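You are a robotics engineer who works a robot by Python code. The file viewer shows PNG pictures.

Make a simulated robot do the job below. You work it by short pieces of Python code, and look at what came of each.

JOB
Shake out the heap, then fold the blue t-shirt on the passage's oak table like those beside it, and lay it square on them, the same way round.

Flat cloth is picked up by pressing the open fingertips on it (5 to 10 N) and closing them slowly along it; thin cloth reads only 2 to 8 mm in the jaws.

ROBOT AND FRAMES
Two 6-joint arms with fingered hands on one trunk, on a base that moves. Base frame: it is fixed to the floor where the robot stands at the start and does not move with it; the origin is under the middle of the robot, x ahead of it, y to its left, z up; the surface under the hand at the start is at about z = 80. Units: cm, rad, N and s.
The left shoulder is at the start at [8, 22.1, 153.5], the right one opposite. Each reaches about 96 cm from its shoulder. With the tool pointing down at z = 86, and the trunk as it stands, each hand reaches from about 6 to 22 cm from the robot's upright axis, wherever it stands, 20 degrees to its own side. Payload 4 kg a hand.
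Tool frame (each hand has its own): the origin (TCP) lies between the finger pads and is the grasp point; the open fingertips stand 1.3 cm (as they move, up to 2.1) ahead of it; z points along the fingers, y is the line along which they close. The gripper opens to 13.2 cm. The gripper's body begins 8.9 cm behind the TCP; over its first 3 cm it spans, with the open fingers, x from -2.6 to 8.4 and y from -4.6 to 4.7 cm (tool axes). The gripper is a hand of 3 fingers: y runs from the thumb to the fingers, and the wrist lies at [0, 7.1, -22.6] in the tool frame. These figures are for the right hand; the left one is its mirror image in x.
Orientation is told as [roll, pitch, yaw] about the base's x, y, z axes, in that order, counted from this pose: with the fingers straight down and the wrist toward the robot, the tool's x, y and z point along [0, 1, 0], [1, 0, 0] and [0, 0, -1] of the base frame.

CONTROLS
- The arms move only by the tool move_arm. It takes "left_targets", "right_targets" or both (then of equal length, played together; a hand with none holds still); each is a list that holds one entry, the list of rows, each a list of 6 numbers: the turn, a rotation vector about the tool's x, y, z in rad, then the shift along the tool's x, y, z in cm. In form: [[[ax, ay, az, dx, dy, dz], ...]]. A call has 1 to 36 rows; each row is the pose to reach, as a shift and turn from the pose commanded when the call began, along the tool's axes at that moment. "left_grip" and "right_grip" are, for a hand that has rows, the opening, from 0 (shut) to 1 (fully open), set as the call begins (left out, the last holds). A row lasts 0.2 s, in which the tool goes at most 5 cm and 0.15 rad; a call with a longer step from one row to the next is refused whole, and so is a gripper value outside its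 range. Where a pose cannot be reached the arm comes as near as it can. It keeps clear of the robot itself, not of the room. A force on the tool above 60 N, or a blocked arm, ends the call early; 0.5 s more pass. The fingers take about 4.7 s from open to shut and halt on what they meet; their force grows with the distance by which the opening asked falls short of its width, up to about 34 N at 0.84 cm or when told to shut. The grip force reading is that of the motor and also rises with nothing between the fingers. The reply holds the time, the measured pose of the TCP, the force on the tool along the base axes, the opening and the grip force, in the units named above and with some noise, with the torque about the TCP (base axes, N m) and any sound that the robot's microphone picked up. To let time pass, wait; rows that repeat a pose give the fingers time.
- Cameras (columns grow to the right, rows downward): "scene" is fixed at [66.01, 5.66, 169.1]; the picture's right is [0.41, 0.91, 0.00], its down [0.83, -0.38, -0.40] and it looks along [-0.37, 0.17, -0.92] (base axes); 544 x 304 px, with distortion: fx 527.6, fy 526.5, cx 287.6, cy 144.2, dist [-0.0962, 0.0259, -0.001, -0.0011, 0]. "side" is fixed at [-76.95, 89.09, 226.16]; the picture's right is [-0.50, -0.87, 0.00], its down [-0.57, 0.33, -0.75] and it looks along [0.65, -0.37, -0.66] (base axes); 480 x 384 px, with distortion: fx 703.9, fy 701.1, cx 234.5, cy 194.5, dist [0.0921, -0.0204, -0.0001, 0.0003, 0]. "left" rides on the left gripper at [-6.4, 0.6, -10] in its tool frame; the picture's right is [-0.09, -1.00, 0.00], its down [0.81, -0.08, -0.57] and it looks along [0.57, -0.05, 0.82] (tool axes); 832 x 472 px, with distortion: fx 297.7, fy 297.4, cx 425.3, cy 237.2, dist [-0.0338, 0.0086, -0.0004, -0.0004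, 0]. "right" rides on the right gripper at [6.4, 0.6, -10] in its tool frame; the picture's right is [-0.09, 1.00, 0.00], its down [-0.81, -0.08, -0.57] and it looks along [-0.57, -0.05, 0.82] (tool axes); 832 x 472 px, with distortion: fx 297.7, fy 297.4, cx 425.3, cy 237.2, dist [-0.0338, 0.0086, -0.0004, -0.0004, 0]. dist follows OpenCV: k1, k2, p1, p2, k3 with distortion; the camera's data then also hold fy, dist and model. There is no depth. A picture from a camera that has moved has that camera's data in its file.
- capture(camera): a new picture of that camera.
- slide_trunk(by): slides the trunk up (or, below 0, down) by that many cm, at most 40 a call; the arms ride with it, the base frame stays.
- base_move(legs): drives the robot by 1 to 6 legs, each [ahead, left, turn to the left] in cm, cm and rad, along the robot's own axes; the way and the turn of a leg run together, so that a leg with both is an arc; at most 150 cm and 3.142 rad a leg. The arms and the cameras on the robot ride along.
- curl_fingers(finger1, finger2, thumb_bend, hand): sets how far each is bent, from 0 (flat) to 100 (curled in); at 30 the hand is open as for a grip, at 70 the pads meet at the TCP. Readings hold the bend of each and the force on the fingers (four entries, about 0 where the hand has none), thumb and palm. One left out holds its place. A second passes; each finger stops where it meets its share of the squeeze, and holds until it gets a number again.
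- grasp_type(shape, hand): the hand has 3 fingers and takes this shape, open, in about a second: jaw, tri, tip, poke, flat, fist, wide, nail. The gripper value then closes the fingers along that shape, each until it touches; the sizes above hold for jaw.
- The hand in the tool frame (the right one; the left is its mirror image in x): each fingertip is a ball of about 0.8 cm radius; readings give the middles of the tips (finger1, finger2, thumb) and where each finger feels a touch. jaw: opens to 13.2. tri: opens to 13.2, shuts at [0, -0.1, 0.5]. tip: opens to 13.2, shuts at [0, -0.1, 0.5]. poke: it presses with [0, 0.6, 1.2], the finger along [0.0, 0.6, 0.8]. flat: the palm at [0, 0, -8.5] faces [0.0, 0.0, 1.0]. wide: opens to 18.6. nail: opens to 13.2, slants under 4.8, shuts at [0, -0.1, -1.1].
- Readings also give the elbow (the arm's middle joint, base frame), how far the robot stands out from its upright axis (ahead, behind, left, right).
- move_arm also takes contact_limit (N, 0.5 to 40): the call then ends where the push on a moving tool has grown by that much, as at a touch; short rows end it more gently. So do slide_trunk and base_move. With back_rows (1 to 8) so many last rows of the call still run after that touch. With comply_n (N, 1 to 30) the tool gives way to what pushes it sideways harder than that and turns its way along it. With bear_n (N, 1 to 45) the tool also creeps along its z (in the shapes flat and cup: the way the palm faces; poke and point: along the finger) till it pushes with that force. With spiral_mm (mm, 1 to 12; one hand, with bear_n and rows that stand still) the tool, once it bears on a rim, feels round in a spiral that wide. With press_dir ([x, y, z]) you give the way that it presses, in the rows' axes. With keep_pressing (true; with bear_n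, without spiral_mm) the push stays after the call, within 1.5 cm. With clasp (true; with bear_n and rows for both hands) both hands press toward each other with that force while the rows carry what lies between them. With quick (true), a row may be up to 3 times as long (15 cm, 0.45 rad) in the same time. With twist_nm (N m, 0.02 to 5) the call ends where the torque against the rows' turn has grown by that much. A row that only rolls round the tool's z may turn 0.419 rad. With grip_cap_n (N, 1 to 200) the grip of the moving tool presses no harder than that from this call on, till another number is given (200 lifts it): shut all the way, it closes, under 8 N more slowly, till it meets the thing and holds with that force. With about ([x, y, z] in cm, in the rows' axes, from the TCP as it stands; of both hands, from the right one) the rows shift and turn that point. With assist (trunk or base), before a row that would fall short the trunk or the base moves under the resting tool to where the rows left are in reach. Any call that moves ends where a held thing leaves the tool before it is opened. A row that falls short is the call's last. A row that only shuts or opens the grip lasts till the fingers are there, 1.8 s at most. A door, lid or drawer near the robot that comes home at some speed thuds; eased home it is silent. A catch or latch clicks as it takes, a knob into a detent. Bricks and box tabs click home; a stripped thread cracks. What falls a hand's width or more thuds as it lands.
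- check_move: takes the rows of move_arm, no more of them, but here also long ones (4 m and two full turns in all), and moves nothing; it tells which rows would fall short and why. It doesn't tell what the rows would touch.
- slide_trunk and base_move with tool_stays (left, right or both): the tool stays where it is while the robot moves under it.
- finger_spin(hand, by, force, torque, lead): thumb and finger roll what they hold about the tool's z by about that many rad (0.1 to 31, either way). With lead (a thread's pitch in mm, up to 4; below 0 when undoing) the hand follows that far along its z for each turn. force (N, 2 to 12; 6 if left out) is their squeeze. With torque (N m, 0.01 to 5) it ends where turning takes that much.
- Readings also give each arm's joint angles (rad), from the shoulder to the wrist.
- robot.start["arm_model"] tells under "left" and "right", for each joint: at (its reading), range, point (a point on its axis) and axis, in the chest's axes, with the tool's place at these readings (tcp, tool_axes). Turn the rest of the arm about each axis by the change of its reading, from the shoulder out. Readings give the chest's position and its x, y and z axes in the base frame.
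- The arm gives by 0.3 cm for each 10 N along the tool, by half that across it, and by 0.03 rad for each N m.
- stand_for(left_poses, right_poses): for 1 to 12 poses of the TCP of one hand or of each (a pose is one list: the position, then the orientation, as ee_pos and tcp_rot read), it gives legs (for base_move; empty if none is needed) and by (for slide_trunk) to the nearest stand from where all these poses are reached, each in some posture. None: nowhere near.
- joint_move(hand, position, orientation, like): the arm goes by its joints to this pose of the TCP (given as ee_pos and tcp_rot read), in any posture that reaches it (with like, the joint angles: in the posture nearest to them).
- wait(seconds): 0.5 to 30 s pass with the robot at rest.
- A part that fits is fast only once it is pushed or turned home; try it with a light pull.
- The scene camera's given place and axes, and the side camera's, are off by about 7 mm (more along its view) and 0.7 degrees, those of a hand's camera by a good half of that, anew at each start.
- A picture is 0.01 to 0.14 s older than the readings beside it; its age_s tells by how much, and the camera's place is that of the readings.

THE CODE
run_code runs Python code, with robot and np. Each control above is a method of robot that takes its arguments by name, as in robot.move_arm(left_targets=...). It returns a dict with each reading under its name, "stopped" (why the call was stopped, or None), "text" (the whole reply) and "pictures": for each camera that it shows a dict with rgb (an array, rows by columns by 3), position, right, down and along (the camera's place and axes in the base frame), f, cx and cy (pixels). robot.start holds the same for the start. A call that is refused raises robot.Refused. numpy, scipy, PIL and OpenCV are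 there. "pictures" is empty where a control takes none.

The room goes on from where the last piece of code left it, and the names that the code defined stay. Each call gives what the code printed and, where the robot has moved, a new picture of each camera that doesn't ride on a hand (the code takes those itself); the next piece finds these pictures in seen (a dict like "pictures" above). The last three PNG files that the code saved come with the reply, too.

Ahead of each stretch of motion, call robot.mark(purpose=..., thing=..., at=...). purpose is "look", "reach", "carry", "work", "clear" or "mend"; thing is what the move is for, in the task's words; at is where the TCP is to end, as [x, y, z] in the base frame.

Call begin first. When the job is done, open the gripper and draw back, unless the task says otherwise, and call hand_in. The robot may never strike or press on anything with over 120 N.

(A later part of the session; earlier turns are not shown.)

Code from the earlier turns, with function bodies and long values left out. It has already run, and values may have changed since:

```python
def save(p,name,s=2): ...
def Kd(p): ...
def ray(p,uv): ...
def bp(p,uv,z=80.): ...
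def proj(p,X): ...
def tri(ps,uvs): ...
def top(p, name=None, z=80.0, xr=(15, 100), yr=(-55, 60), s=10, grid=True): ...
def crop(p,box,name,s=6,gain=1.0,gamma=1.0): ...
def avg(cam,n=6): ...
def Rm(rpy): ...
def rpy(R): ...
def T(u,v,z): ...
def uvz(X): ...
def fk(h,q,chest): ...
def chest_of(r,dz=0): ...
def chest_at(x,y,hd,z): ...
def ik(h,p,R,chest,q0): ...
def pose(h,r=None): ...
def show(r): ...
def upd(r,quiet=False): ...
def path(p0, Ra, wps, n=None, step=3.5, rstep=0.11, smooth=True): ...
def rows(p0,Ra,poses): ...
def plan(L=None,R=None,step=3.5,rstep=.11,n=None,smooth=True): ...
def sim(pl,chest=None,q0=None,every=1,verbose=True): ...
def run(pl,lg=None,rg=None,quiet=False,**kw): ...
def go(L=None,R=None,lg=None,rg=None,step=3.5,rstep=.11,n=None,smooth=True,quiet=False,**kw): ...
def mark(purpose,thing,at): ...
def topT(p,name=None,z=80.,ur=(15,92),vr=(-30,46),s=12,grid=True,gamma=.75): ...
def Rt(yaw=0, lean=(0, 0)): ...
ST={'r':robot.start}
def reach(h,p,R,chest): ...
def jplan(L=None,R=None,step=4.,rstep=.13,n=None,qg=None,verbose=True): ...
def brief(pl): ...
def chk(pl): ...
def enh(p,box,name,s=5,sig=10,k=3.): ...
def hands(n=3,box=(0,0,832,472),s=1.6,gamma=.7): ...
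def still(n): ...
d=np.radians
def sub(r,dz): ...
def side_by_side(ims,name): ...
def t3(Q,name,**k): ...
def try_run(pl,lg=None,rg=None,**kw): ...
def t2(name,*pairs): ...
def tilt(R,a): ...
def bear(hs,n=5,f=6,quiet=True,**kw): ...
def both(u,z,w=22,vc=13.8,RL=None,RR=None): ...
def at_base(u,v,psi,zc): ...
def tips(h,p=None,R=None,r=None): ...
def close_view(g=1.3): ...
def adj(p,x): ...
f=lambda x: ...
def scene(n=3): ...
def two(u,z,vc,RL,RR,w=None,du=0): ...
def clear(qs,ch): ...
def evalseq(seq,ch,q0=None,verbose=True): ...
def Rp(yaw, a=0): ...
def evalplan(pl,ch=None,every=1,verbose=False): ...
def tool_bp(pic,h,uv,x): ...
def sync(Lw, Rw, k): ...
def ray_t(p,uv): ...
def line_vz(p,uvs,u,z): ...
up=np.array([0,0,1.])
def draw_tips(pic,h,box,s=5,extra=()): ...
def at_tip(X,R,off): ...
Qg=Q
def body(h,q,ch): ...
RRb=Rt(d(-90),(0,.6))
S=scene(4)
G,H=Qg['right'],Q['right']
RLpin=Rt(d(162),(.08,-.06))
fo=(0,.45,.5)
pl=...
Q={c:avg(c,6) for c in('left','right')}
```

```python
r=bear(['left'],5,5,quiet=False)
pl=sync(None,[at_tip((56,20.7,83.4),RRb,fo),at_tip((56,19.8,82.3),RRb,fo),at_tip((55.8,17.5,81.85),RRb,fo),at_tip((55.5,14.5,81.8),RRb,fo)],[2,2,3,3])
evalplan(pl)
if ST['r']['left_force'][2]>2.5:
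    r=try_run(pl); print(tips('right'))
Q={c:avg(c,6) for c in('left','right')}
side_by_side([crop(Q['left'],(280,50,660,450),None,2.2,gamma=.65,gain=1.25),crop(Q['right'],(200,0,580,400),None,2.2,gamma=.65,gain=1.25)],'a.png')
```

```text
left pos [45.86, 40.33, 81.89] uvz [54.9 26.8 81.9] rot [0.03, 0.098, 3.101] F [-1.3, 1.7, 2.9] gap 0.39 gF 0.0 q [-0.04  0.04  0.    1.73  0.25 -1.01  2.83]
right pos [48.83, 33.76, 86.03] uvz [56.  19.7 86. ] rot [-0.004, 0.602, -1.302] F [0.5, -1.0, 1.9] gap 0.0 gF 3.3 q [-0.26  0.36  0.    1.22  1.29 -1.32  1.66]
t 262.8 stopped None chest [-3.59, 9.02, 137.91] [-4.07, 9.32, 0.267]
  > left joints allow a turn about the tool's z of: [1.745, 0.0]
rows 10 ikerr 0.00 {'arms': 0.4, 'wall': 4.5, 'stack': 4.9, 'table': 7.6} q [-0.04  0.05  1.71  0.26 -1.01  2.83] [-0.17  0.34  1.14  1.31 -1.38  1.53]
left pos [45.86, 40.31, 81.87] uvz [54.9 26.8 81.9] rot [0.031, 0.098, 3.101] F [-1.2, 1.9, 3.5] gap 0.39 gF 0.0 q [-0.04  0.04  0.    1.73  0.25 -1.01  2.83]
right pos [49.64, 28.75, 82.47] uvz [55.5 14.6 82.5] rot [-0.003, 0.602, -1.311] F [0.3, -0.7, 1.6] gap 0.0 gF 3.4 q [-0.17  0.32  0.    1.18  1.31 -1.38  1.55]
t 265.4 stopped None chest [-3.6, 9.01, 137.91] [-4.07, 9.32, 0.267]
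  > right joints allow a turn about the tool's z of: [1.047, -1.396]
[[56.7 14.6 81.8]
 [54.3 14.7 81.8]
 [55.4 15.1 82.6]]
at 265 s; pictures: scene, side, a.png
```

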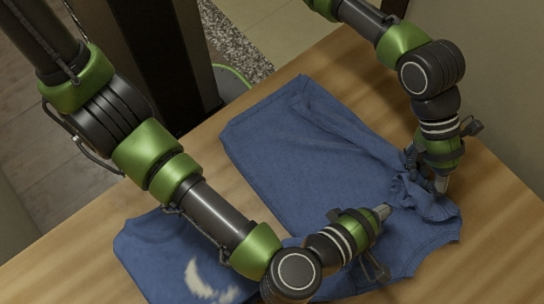

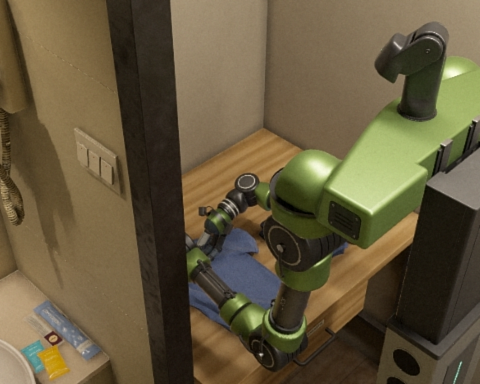

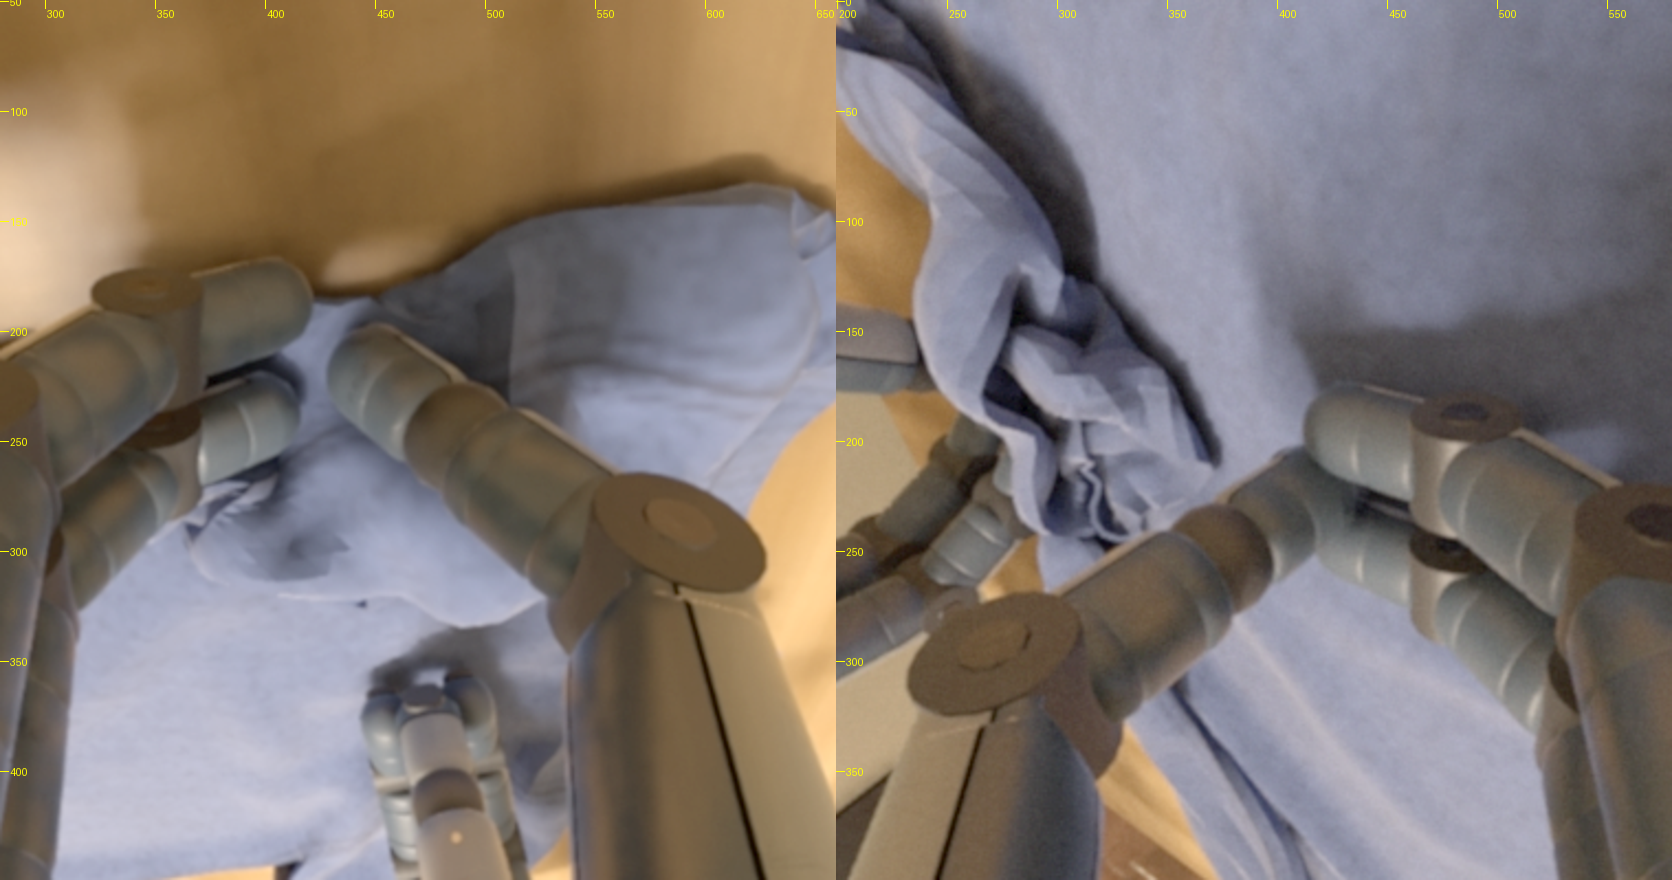

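```python
I=Q['right']; print(uvz(I['position']))
crop(I,(220,90,400,280),'a.png',6,gamma=.7,gain=1.2)
S=scene(10); crop(S,(370,150,470,250),'b.png',10,gamma=.65)
ch=chest_of(ST['r'])
for yr,lr in[(-90,(0,.6)),(-90,(0,.7)),(-70,(0,.7)),(-110,(0,.7)),(-70,(-.1,.7))]:
    R_=Rt(d(yr),lr); print(yr,lr,end=' ')
    evalseq([{'left':pose('left'),'right':at_tip((56,21.3,81.9),R_,fo)}],ch)
```

```text
[61.9  8.5 90.4]
-90 (0, 0.6) {'l': 0.0, 'r': 0.0} {'arms': 0.8, 'wall': 4.5, 'stack': 7.2, 'table': 7.7} [-0.04  0.05  1.71  0.26 -1.01  2.83] [-0.3   0.41  1.04  1.32 -1.25  1.53]
-90 (0, 0.7) {'l': 0.0, 'r': 0.0} {'arms': 1.3, 'wall': 4.5, 'stack': 4.9, 'table': 7.0} [-0.04  0.05  1.71  0.26 -1.01  2.83] [-0.27  0.41  0.98  1.44 -1.27  1.43]
-70 (0, 0.7) {'l': 0.0, 'r': 0.0} {'arms': 1.3, 'wall': 4.5, 'stack': 6.0, 'table': 6.9} [-0.04  0.05  1.71  0.26 -1.01  2.83] [-0.26  0.5   0.85  1.39 -1.49  1.13]
-110 (0, 0.7) {'l': 0.0, 'r': 0.0} {'arms': 1.6, 'wall': 4.5, 'stack': 4.8, 'table': 6.9} [-0.04  0.05  1.71  0.26 -1.01  2.83] [-0.29  0.34  1.1   1.42 -1.04  1.76]
-70 (-0.1, 0.7) {'l': 0.0, 'r': 0.0} {'arms': 1.3, 'wall': 4.5, 'stack': 6.4, 'table': 6.9} [-0.04  0.05  1.71  0.26 -1.01  2.83] [-0.26  0.59  0.68  1.4  -1.54  1.14]
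at 265 s; pictures: a.png, b.png
```

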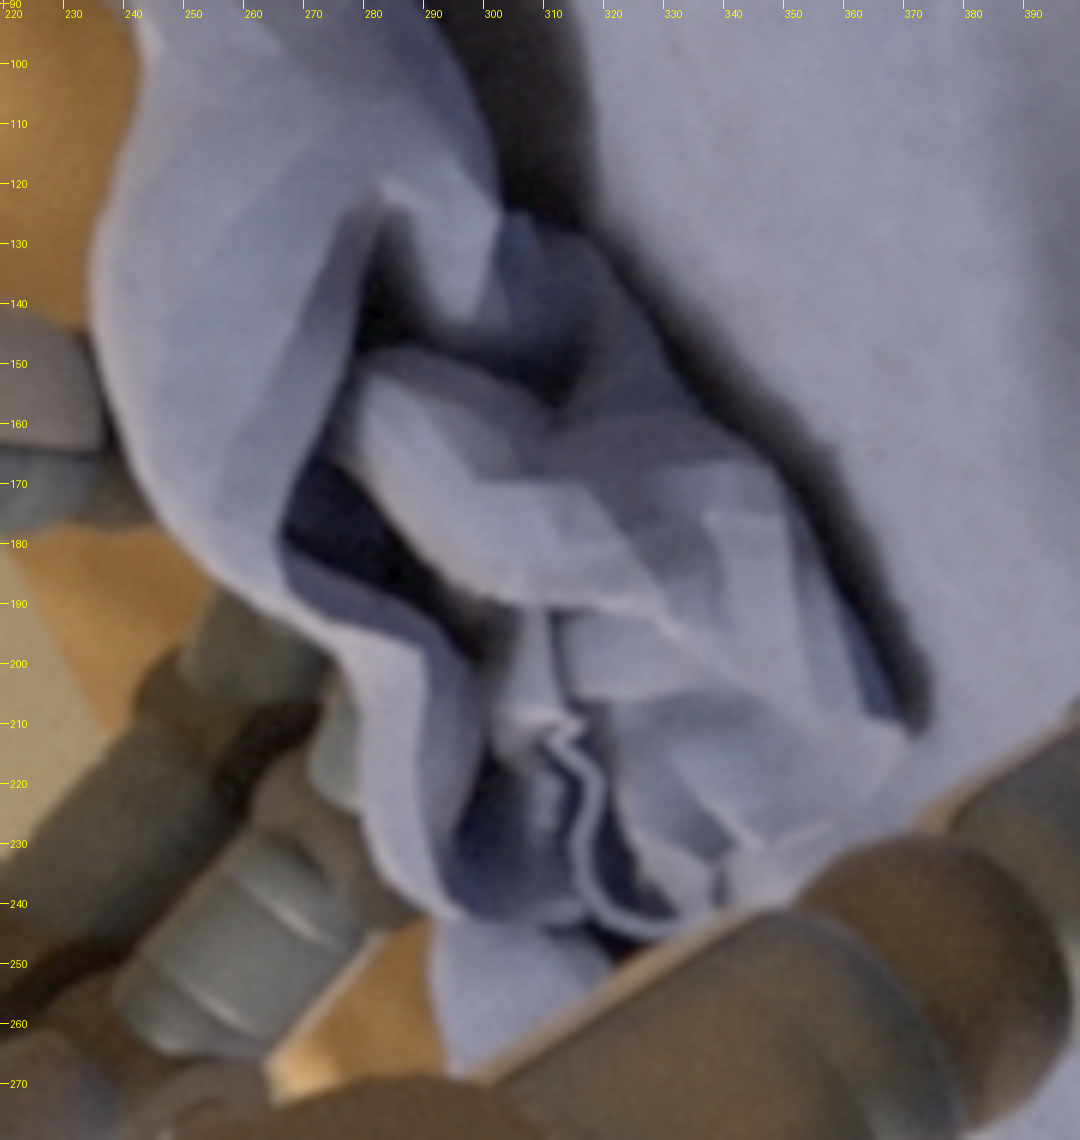

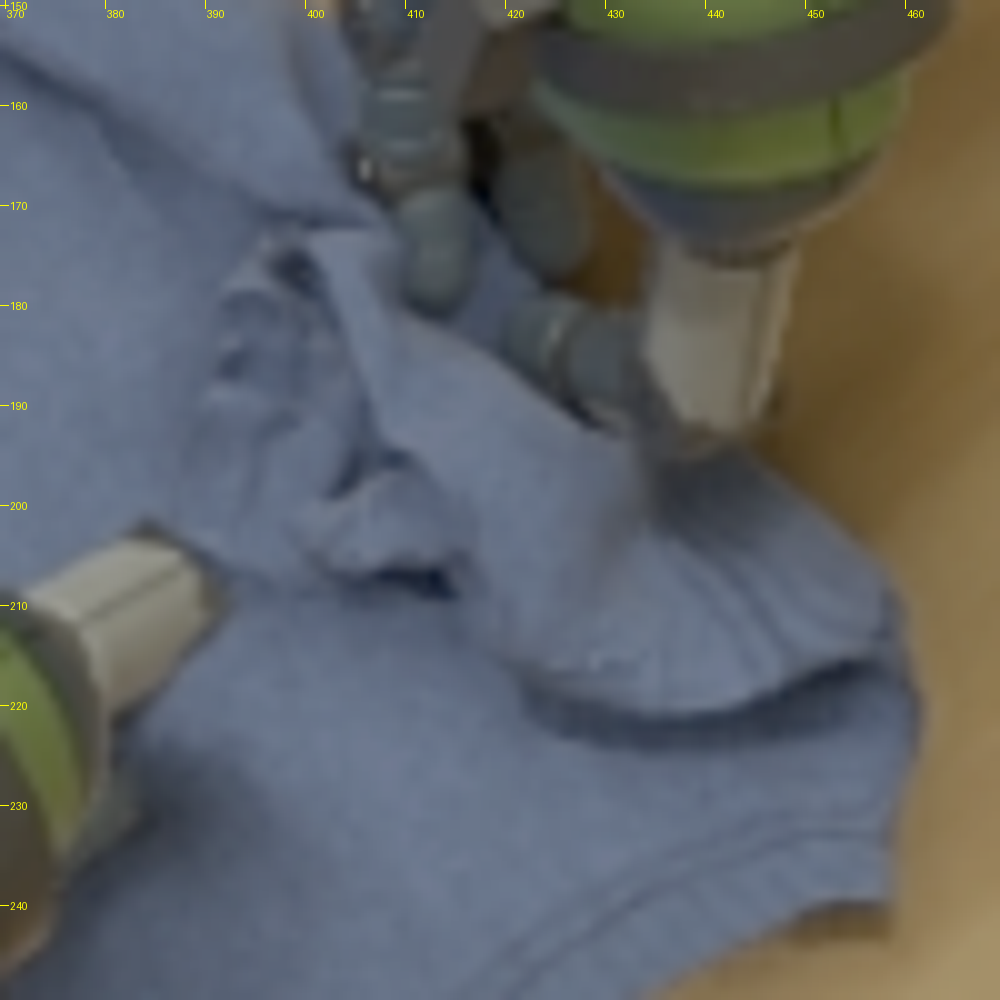

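```python
t2('band',(I,(280,155)),(S,(409,196))); t2('band2',(I,(312,210)),(S,(398,184))); t2('root',(I,(265,180)),(S,(411,190)))
for z in(81,81.5,82): print(z,[uvz(x) for x in bp(I,[(370,212),(347,167),(315,128),(355,230)],z)])
R7=Rt(d(-92),(0,.7))
pl=sync(None,[(T(55.8,17.3,83.6),R7),(T(55.9,19.8,83.25),R7)],[3,2])
evalplan(pl)
r=try_run(pl,None,.2); print(tips('right'))
Q={c:avg(c,6) for c in('left','right')}
side_by_side([crop(Q['left'],(330,180,600,420),None,3,gamma=.65,gain=1.25),crop(Q['right'],(280,80,550,320),None,3,gamma=.65,gain=1.25)],'a.png')
```

```text
band [56.5 23.  82.8] [1.0, 1.0]
band2 [53.1 23.5 81.8] [0.61, 0.61]
root [55.7 23.6 83.7] [0.7, 0.7]
81 [array([54.1, 19.6, 81. ]), array([56.5, 20.5, 81. ]), array([58.4, 22.2, 81. ]), array([52.4, 21.3, 81. ])]
81.5 [array([54.5, 19. , 81.5]), array([56.8, 19.9, 81.5]), array([58.6, 21.5, 81.5]), array([52.9, 20.6, 81.5])]
82 [array([54.9, 18.4, 82. ]), array([57.1, 19.2, 82. ]), array([58.8, 20.8, 82. ]), array([53.4, 19.9, 82. ])]
rows 5 ikerr 0.00 {'arms': 2.2, 'wall': 4.5, 'stack': 4.8, 'table': 7.6} q [-0.04  0.05  1.71  0.26 -1.01  2.83] [-0.24  0.38  1.05  1.43 -1.28  1.5 ]
left pos [45.87, 40.31, 81.86] uvz [54.9 26.8 81.9] rot [0.031, 0.098, 3.101] F [-0.7, 1.8, 3.0] gap 0.42 gF 0.1 q [-0.04  0.04  0.    1.73  0.25 -1.01  2.83]
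right pos [48.71, 33.82, 83.19] uvz [55.9 19.8 83.2] rot [-0.031, 0.698, -1.351] F [0.2, -1.0, 2.2] gap 2.49 gF 0.0 q [-0.24  0.36  0.    1.08  1.43 -1.28  1.51]
t 267.0 stopped None chest [-3.59, 9.02, 137.91] [-4.07, 9.32, 0.267]
  > right joints allow a turn about the tool's z of: [1.047, -4.887]
[[57.  18.4 81.3]
 [54.7 18.4 81.4]
 [56.1 21.7 84.2]]
at 267 s; pictures: scene, side, a.png
```

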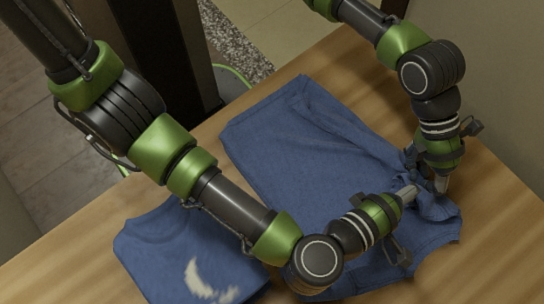

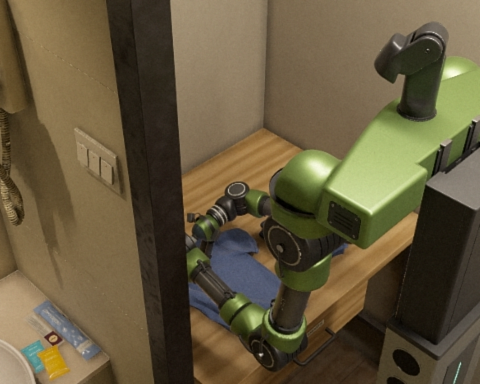

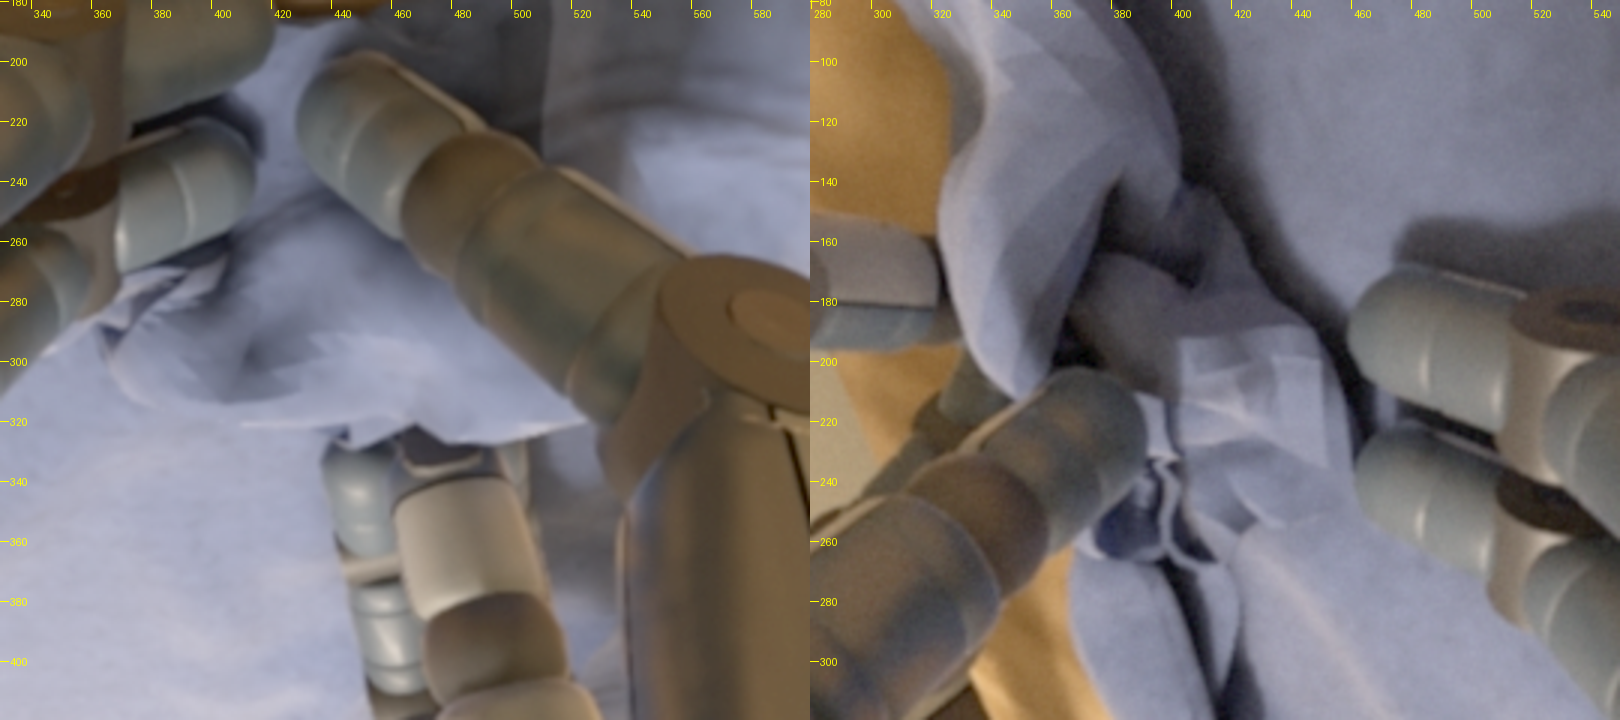

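```python
pl=sync(None,[(T(55.9,20.7,82.4),R7)],5)
r=try_run(pl,None,0,quiet=True)
r=upd(robot.move_arm(right_targets=still(2)),True)
Q=avg('right',4); a=crop(Q,(250,60,550,330),None,2.6,gamma=.65,gain=1.25)
pl=sync(None,[(T(55.8,19,82.8),R7),(T(55.6,16.7,82.8),R7)],[2,3])
r=try_run(pl)
Q={c:avg(c,6) for c in('left','right')}
side_by_side([a,crop(Q['right'],(220,30,520,330),None,2.6,gamma=.65,gain=1.25)],'a.png')
S=scene(6); crop(S,(350,150,470,270),'b.png',8,gamma=.65)
```

```text
left pos [45.87, 40.32, 81.86] uvz [54.9 26.8 81.9] rot [0.031, 0.098, 3.101] F [-0.9, 1.7, 3.2] gap 0.42 gF 0.1 q [-0.04  0.04  0.    1.73  0.25 -1.01  2.83]
right pos [49.23, 30.74, 82.78] uvz [55.6 16.7 82.8] rot [-0.031, 0.698, -1.351] F [0.0, -0.6, 2.5] gap 0.0 gF 3.3 q [-0.18  0.33  0.    1.11  1.42 -1.34  1.5 ]
t 271.0 stopped None chest [-3.59, 9.02, 137.91] [-4.07, 9.32, 0.267]
  > right joints allow a turn about the tool's z of: [1.222, -4.887]
at 273 s; pictures: scene, side, a.png, b.png
```

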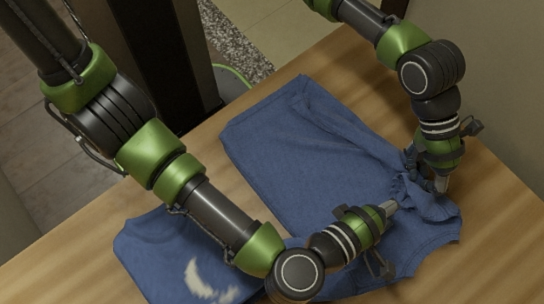

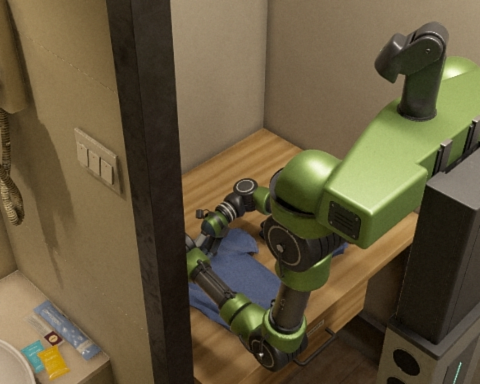

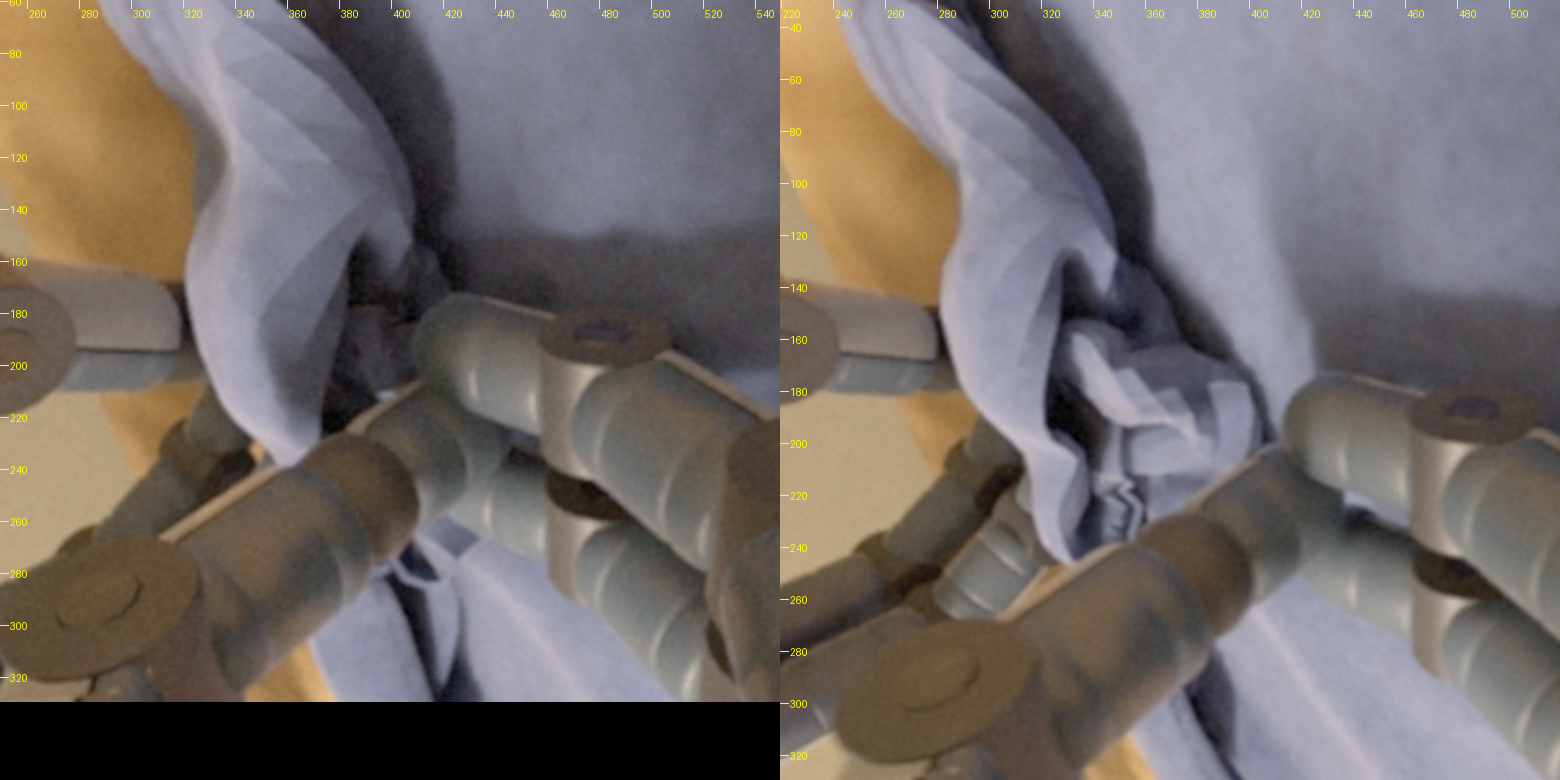

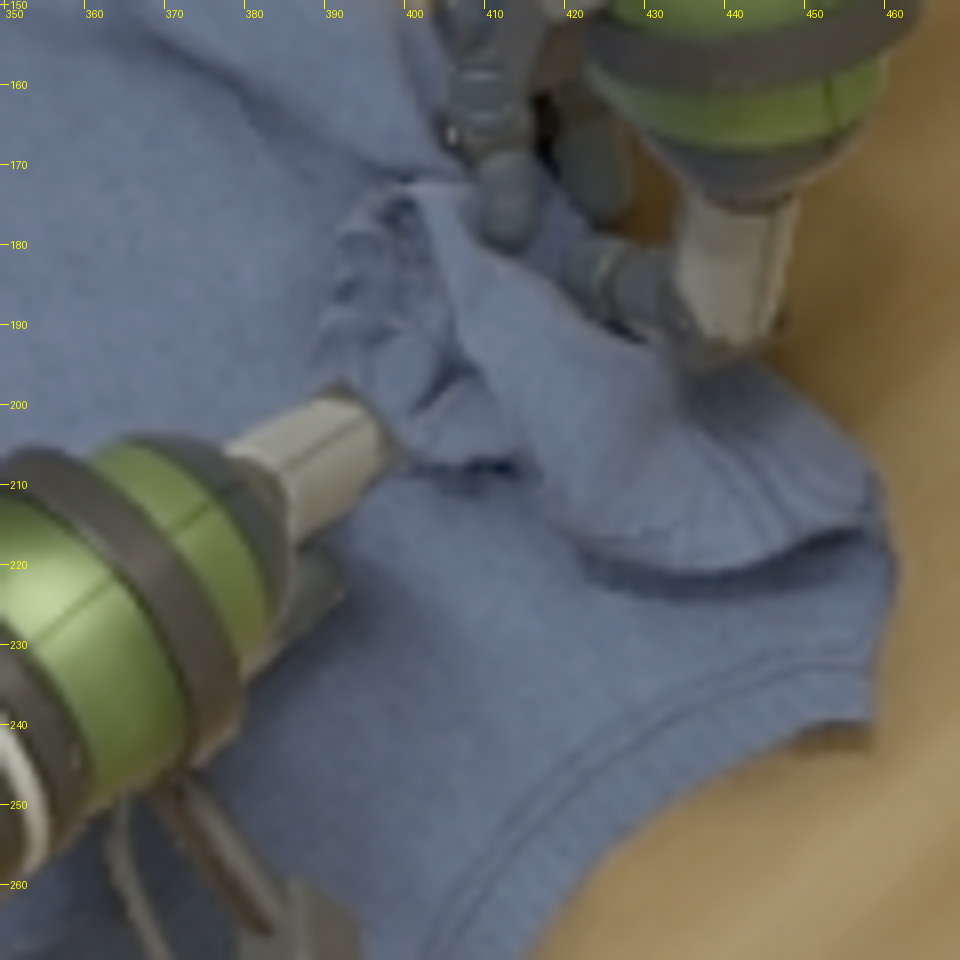

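```python
pl=sync(None,[at_tip((55.8,18.8,83.4),R7,fo),at_tip((55.8,21.6,83.3),R7,fo),at_tip((55.8,21.6,81.7),R7,fo),at_tip((55.7,19,81.6),R7,fo),at_tip((55.5,16,81.6),R7,fo)],[2,2,3,4,4])
evalplan(pl)
r=try_run(pl); print(tips('right'))
Q={c:avg(c,6) for c in('left','right')}
side_by_side([crop(Q['left'],(330,150,630,450),None,2.6,gamma=.65,gain=1.25),crop(Q['right'],(220,30,520,330),None,2.6,gamma=.65,gain=1.25)],'a.png')
S=scene(6); crop(S,(350,150,470,270),'b.png',8,gamma=.65)
```

```text
rows 15 ikerr 0.00 {'arms': 0.3, 'wall': 4.5, 'stack': 3.3, 'table': 6.7} q [-0.04  0.05  1.71  0.26 -1.01  2.83] [-0.17  0.35  1.07  1.43 -1.35  1.47]
left pos [45.87, 40.31, 81.85] uvz [54.9 26.8 81.8] rot [0.031, 0.098, 3.101] F [-0.8, 1.9, 2.9] gap 0.45 gF 0.1 q [-0.04  0.04  0.    1.73  0.25 -1.01  2.83]
right pos [49.28, 30.15, 82.31] uvz [55.5 16.1 82.3] rot [-0.026, 0.705, -1.347] F [0.2, -0.3, 2.5] gap 0.0 gF 3.0 q [-0.17  0.33  0.    1.1   1.43 -1.35  1.48]
t 278.3 stopped None chest [-3.59, 9.01, 137.91] [-4.07, 9.32, 0.267]
  > right joints allow a turn about the tool's z of: [1.222, -4.887]
[[56.7 16.2 81.7]
 [54.4 16.2 81.8]
 [55.5 16.5 82.3]]
at 279 s; pictures: scene, side, a.png, b.png
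```

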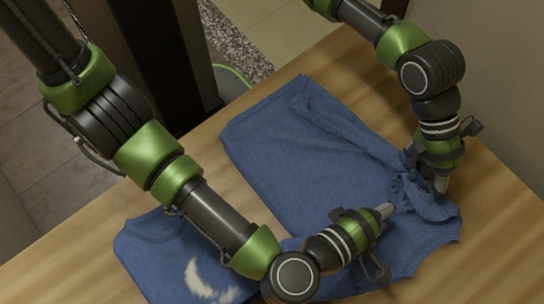

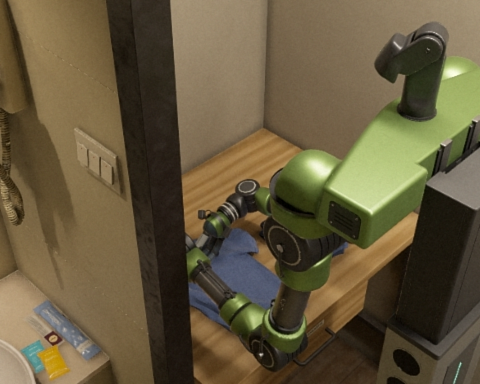

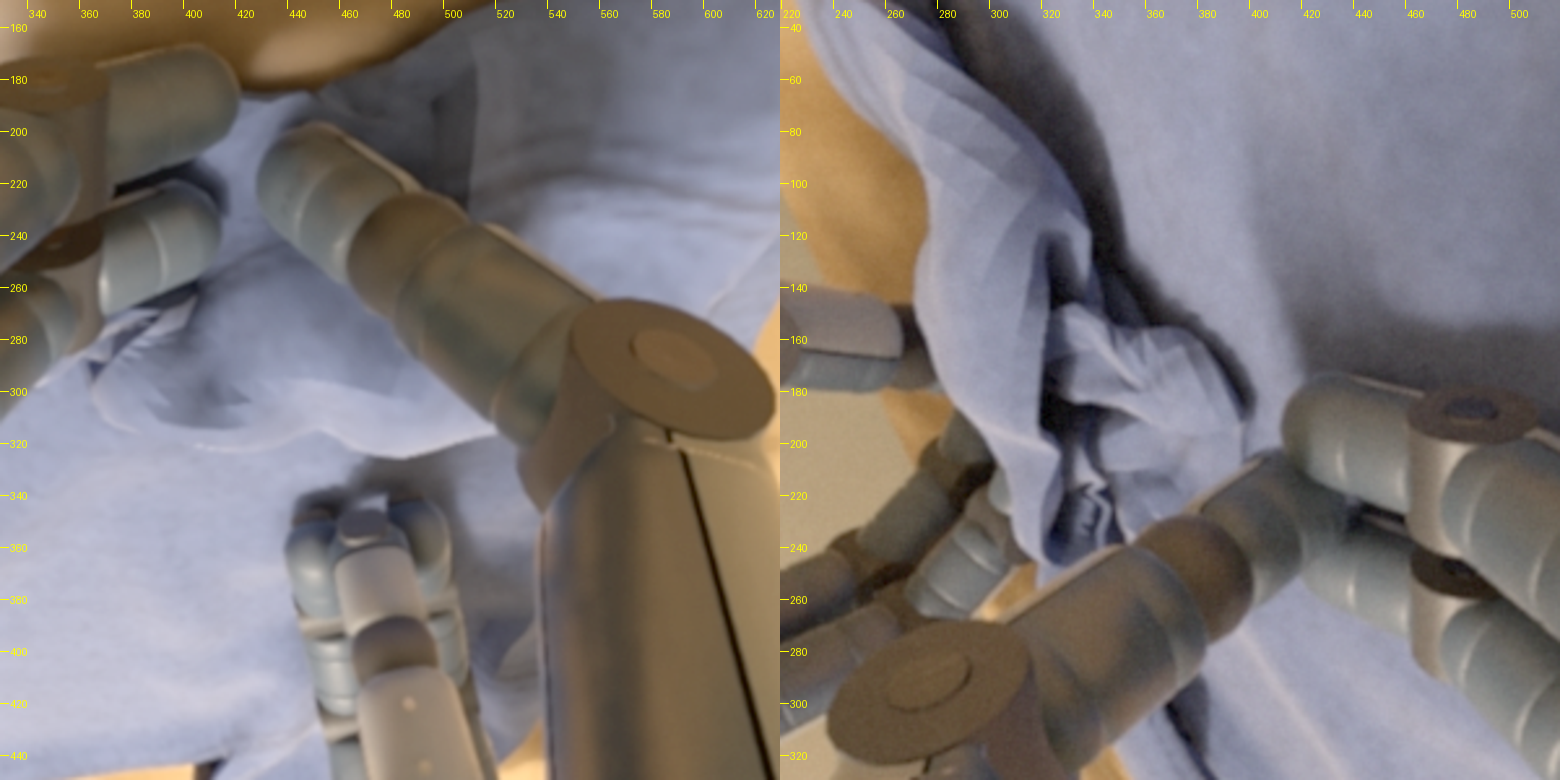

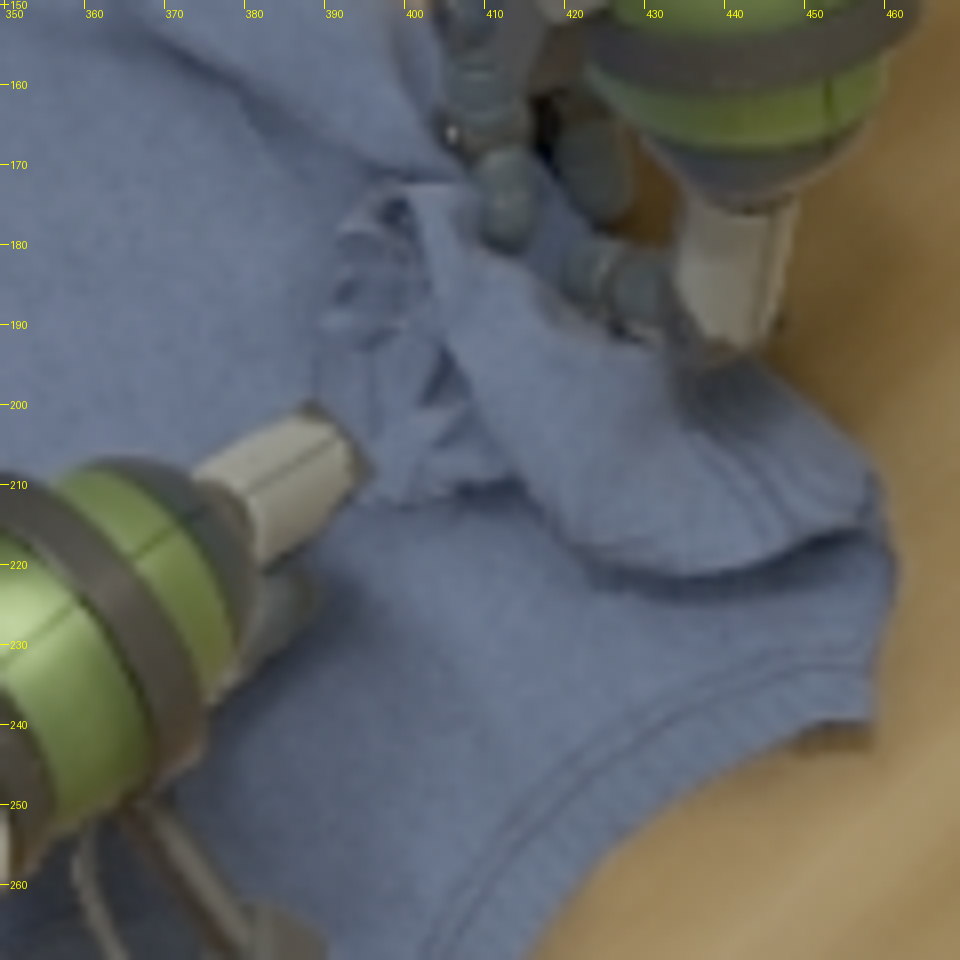

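```python
pL,RL=pose('left')
Lw=[(pL+up*4.5,RL),(T(42,24,90),Rt(d(140),(.1,-.05))),(T(29,12,89),Rt(d(115),(.1,0))),(T(27.5,5,87.5),Rp(108,-.1))]
Rw=[(T(56,13,86),Rt(d(-88),(0,.55))),(T(58,7,88.5),Rt(d(-72),(0.1,.35))),(T(59.5,3,88),Rt(d(-58),(0.15,.2))),(T(60,2,87.5),Rp(-50,.15))]
print(uvz(Rp(-50,.15)[:,2]))
pl=sync(Lw,Rw,[2,4,5,3]); evalplan(pl,every=2,verbose=True); chk(pl)
```

```text
[ 0.1  0.1 -1. ]
{'l': 0.0, 'r': 0.0} {'arms': 6.6, 'wall': 4.5, 'stack': 6.3, 'table': 9.2} [-0.04  0.06  1.77  0.25 -1.07  2.85] [-0.16  0.33  1.19  1.33 -1.4   1.57]
{'l': 0.0, 'r': 0.0} {'arms': 8.7, 'wall': 4.4, 'stack': 7.4, 'table': 12.6} [-0.03  0.04  1.89  0.31 -1.19  2.76] [-0.14  0.35  1.31  1.19 -1.53  1.61]
{'l': 0.0, 'r': 0.0} {'arms': 10.5, 'wall': 5.6, 'stack': 6.6, 'table': 14.5} [-0.04 -0.13  2.14  0.4  -1.3   2.61] [-0.11  0.38  1.36  1.08 -1.66  1.53]
{'l': 0.0, 'r': 0.0} {'arms': 14.3, 'wall': 7.5, 'stack': 7.0, 'table': 15.0} [-0.14 -0.28  2.28  0.44 -1.33  2.52] [-0.09  0.4   1.37  1.   -1.76  1.43]
{'l': 0.0, 'r': 0.0} {'arms': 16.6, 'wall': 11.7, 'stack': 6.8, 'table': 15.0} [-0.4  -0.4   2.36  0.36 -1.27  2.57] [-0.09  0.43  1.35  0.92 -1.83  1.34]
{'l': 0.0, 'r': 0.0} {'arms': 11.6, 'wall': 14.8, 'stack': 6.7, 'table': 14.8} [-0.65 -0.4   2.35  0.27 -1.26  2.63] [-0.09  0.44  1.34  0.84 -1.88  1.25]
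{'l': 0.0, 'r': 0.0} {'arms': 6.3, 'wall': 15.0, 'stack': 6.6, 'table': 14.7} [-0.85 -0.31  2.27  0.18 -1.26  2.74] [-0.11  0.49  1.28  0.76 -1.95  1.19]
{'l': 0.0, 'r': 0.0} {'arms': 4.4, 'wall': 15.2, 'stack': 5.2, 'table': 14.6} [-0.89 -0.28  2.22  0.17 -1.27  2.74] [-0.12  0.51  1.25  0.71 -1.97  1.16]
rows 14 ikerr 0.00 {'arms': 4.4, 'wall': 4.4, 'stack': 5.2, 'table': 9.2} q [-0.89 -0.28  2.22  0.17 -1.27  2.74] [-0.12  0.51  1.25  0.71 -1.97  1.16]
every row is in reach
at 279 s; pictures: scene, side
```

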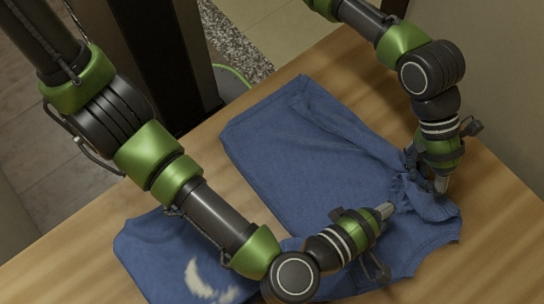

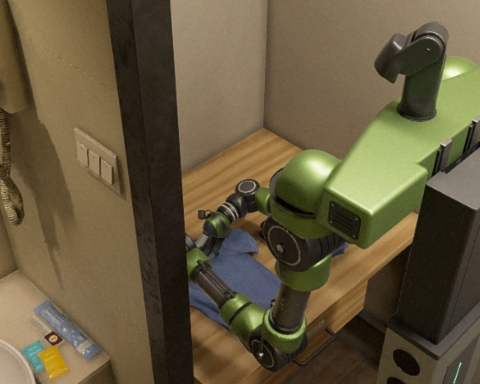

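```python
mark('reach','blue t-shirt',T(60,2,87.5))
r=run({h:v[:2] for h,v in pl.items()},quiet=True)
Qp={c:avg(c,4) for c in('left','right')}
r=run({h:v[2:] for h,v in pl.items()},.3,.3)
Q={c:avg(c,6) for c in('left','right')}; S=scene(6)
side_by_side([crop(Q['left'],(250,40,600,350),None,2.25,gamma=.7,gain=1.2),crop(Q['right'],(250,0,600,310),None,2.25,gamma=.7,gain=1.2)],'a.png')
side_by_side([crop(Qp['left'],(280,50,630,360),None,2.25,gamma=.7,gain=1.2),crop(Qp['right'],(200,0,550,310),None,2.25,gamma=.7,gain=1.2)],'b.png')
topT(S,'c.png',z=80.8,ur=(15,75),vr=(-10,44),s=16)
```

```text
left pos [25.11, 12.13, 87.53] uvz [27.4  5.1 87.5] rot [-0.1, -0.003, 2.152] F [-1.2, 0.6, 1.5] gap 3.95 gF 0.1 q [-0.9  -0.28  0.    2.23  0.16 -1.27  2.76]
right pos [57.4, 17.8, 87.56] uvz [60.1  2.  87.6] rot [0.143, 0.0, -0.6] F [0.0, -0.3, -0.4] gap 3.98 gF 0.1 q [-0.12  0.5   0.    1.27  0.71 -1.99  1.17]
t 283.1 stopped None chest [-3.61, 8.97, 137.91] [-4.07, 9.32, 0.267]
  > left joints allow a turn about the tool's z of: [1.222, -0.175]
  > right joints allow a turn about the tool's z of: [1.92, 0.0]
at 283 s; pictures: scene, side, a.png, b.png, c.png
```

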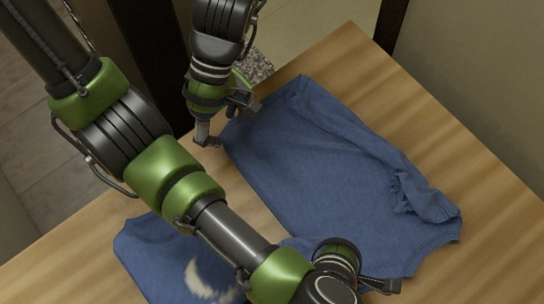

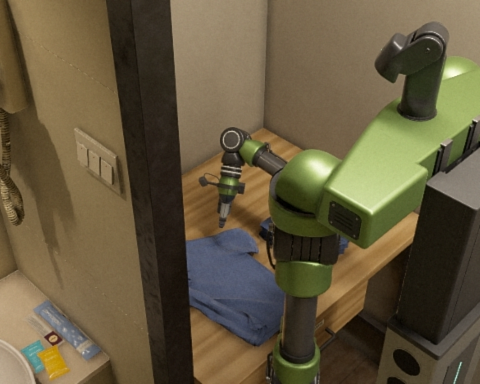

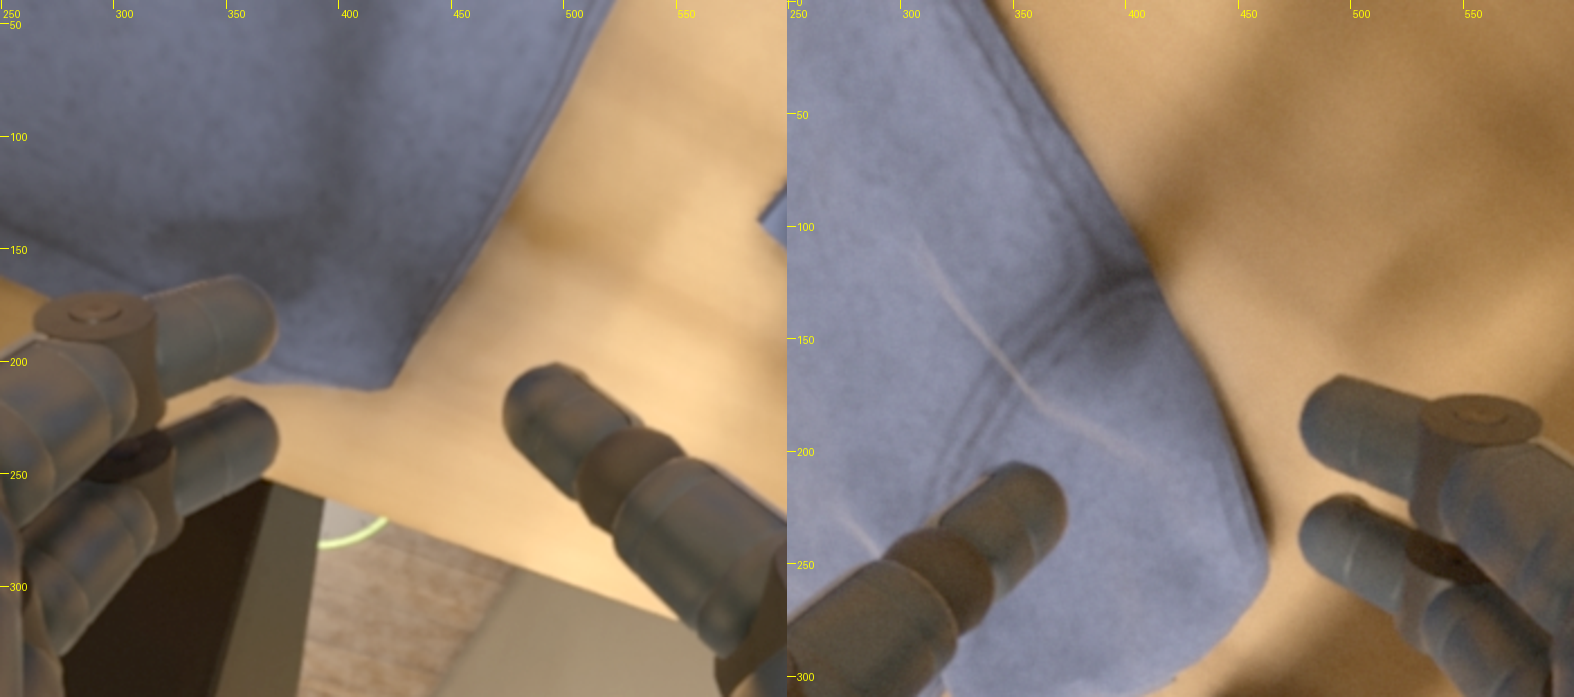

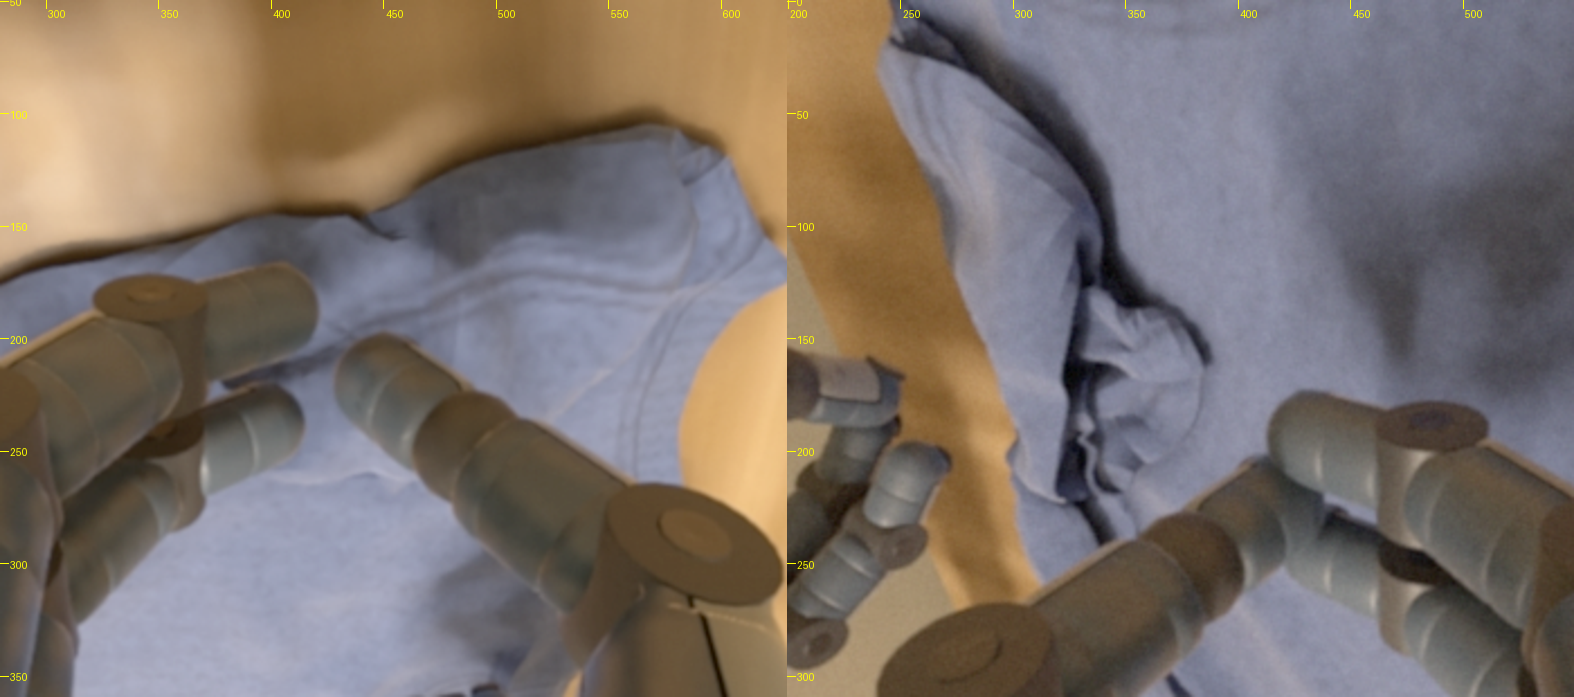

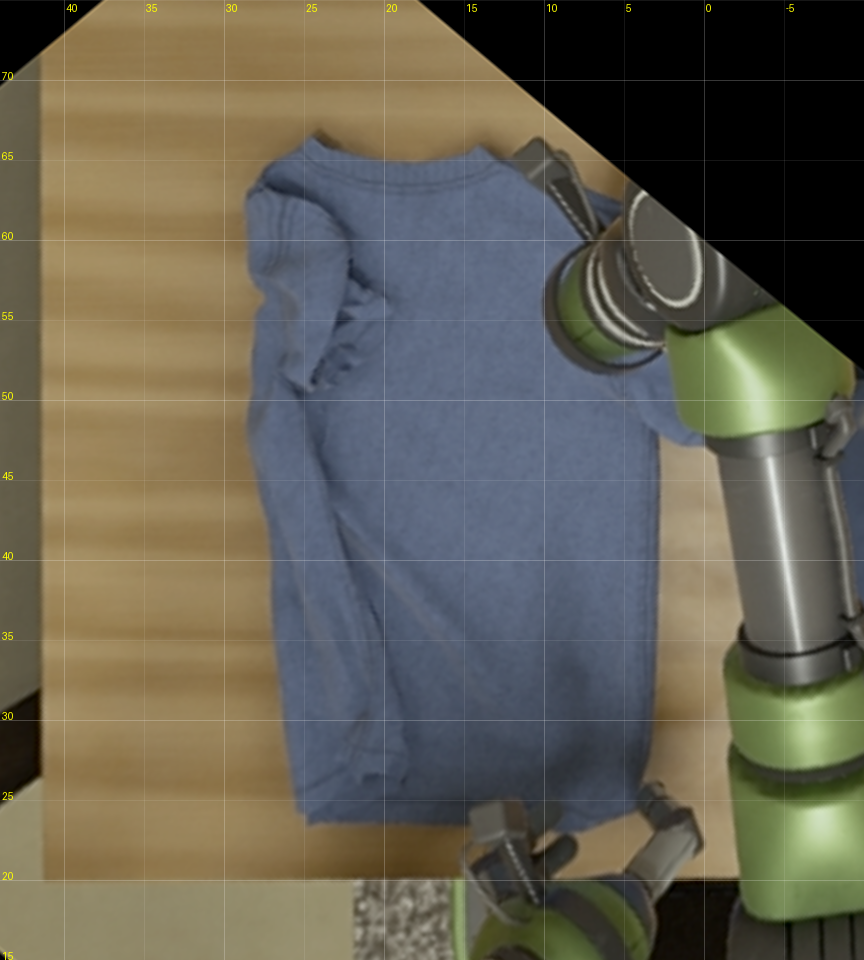

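```python
side_by_side([topT(Q['left'],None,z=80.6,ur=(19,41),vr=(-8,14),s=34),topT(Q['right'],None,z=81.2,ur=(46,68),vr=(-8,14),s=34)],'a.png')
G,H=Qp['left'],Qp['right']
t2('seam',(Qp['left'],(505,170)),(H,(260,45)))
t2('cuff',(Qg['right'],(344,163)),(H,(384,160)))
t2('root',(Qp['left'],(445,260)),(S,(409,200)))
```

```text
seam [61.  26.  81.9] [1.52, 1.52]
cuff [39.5 48.2 46.8] [0.68, 0.68]
root [55.7 22.  83.3] [0.42, 0.42]
at 283 s; pictures: a.png
```

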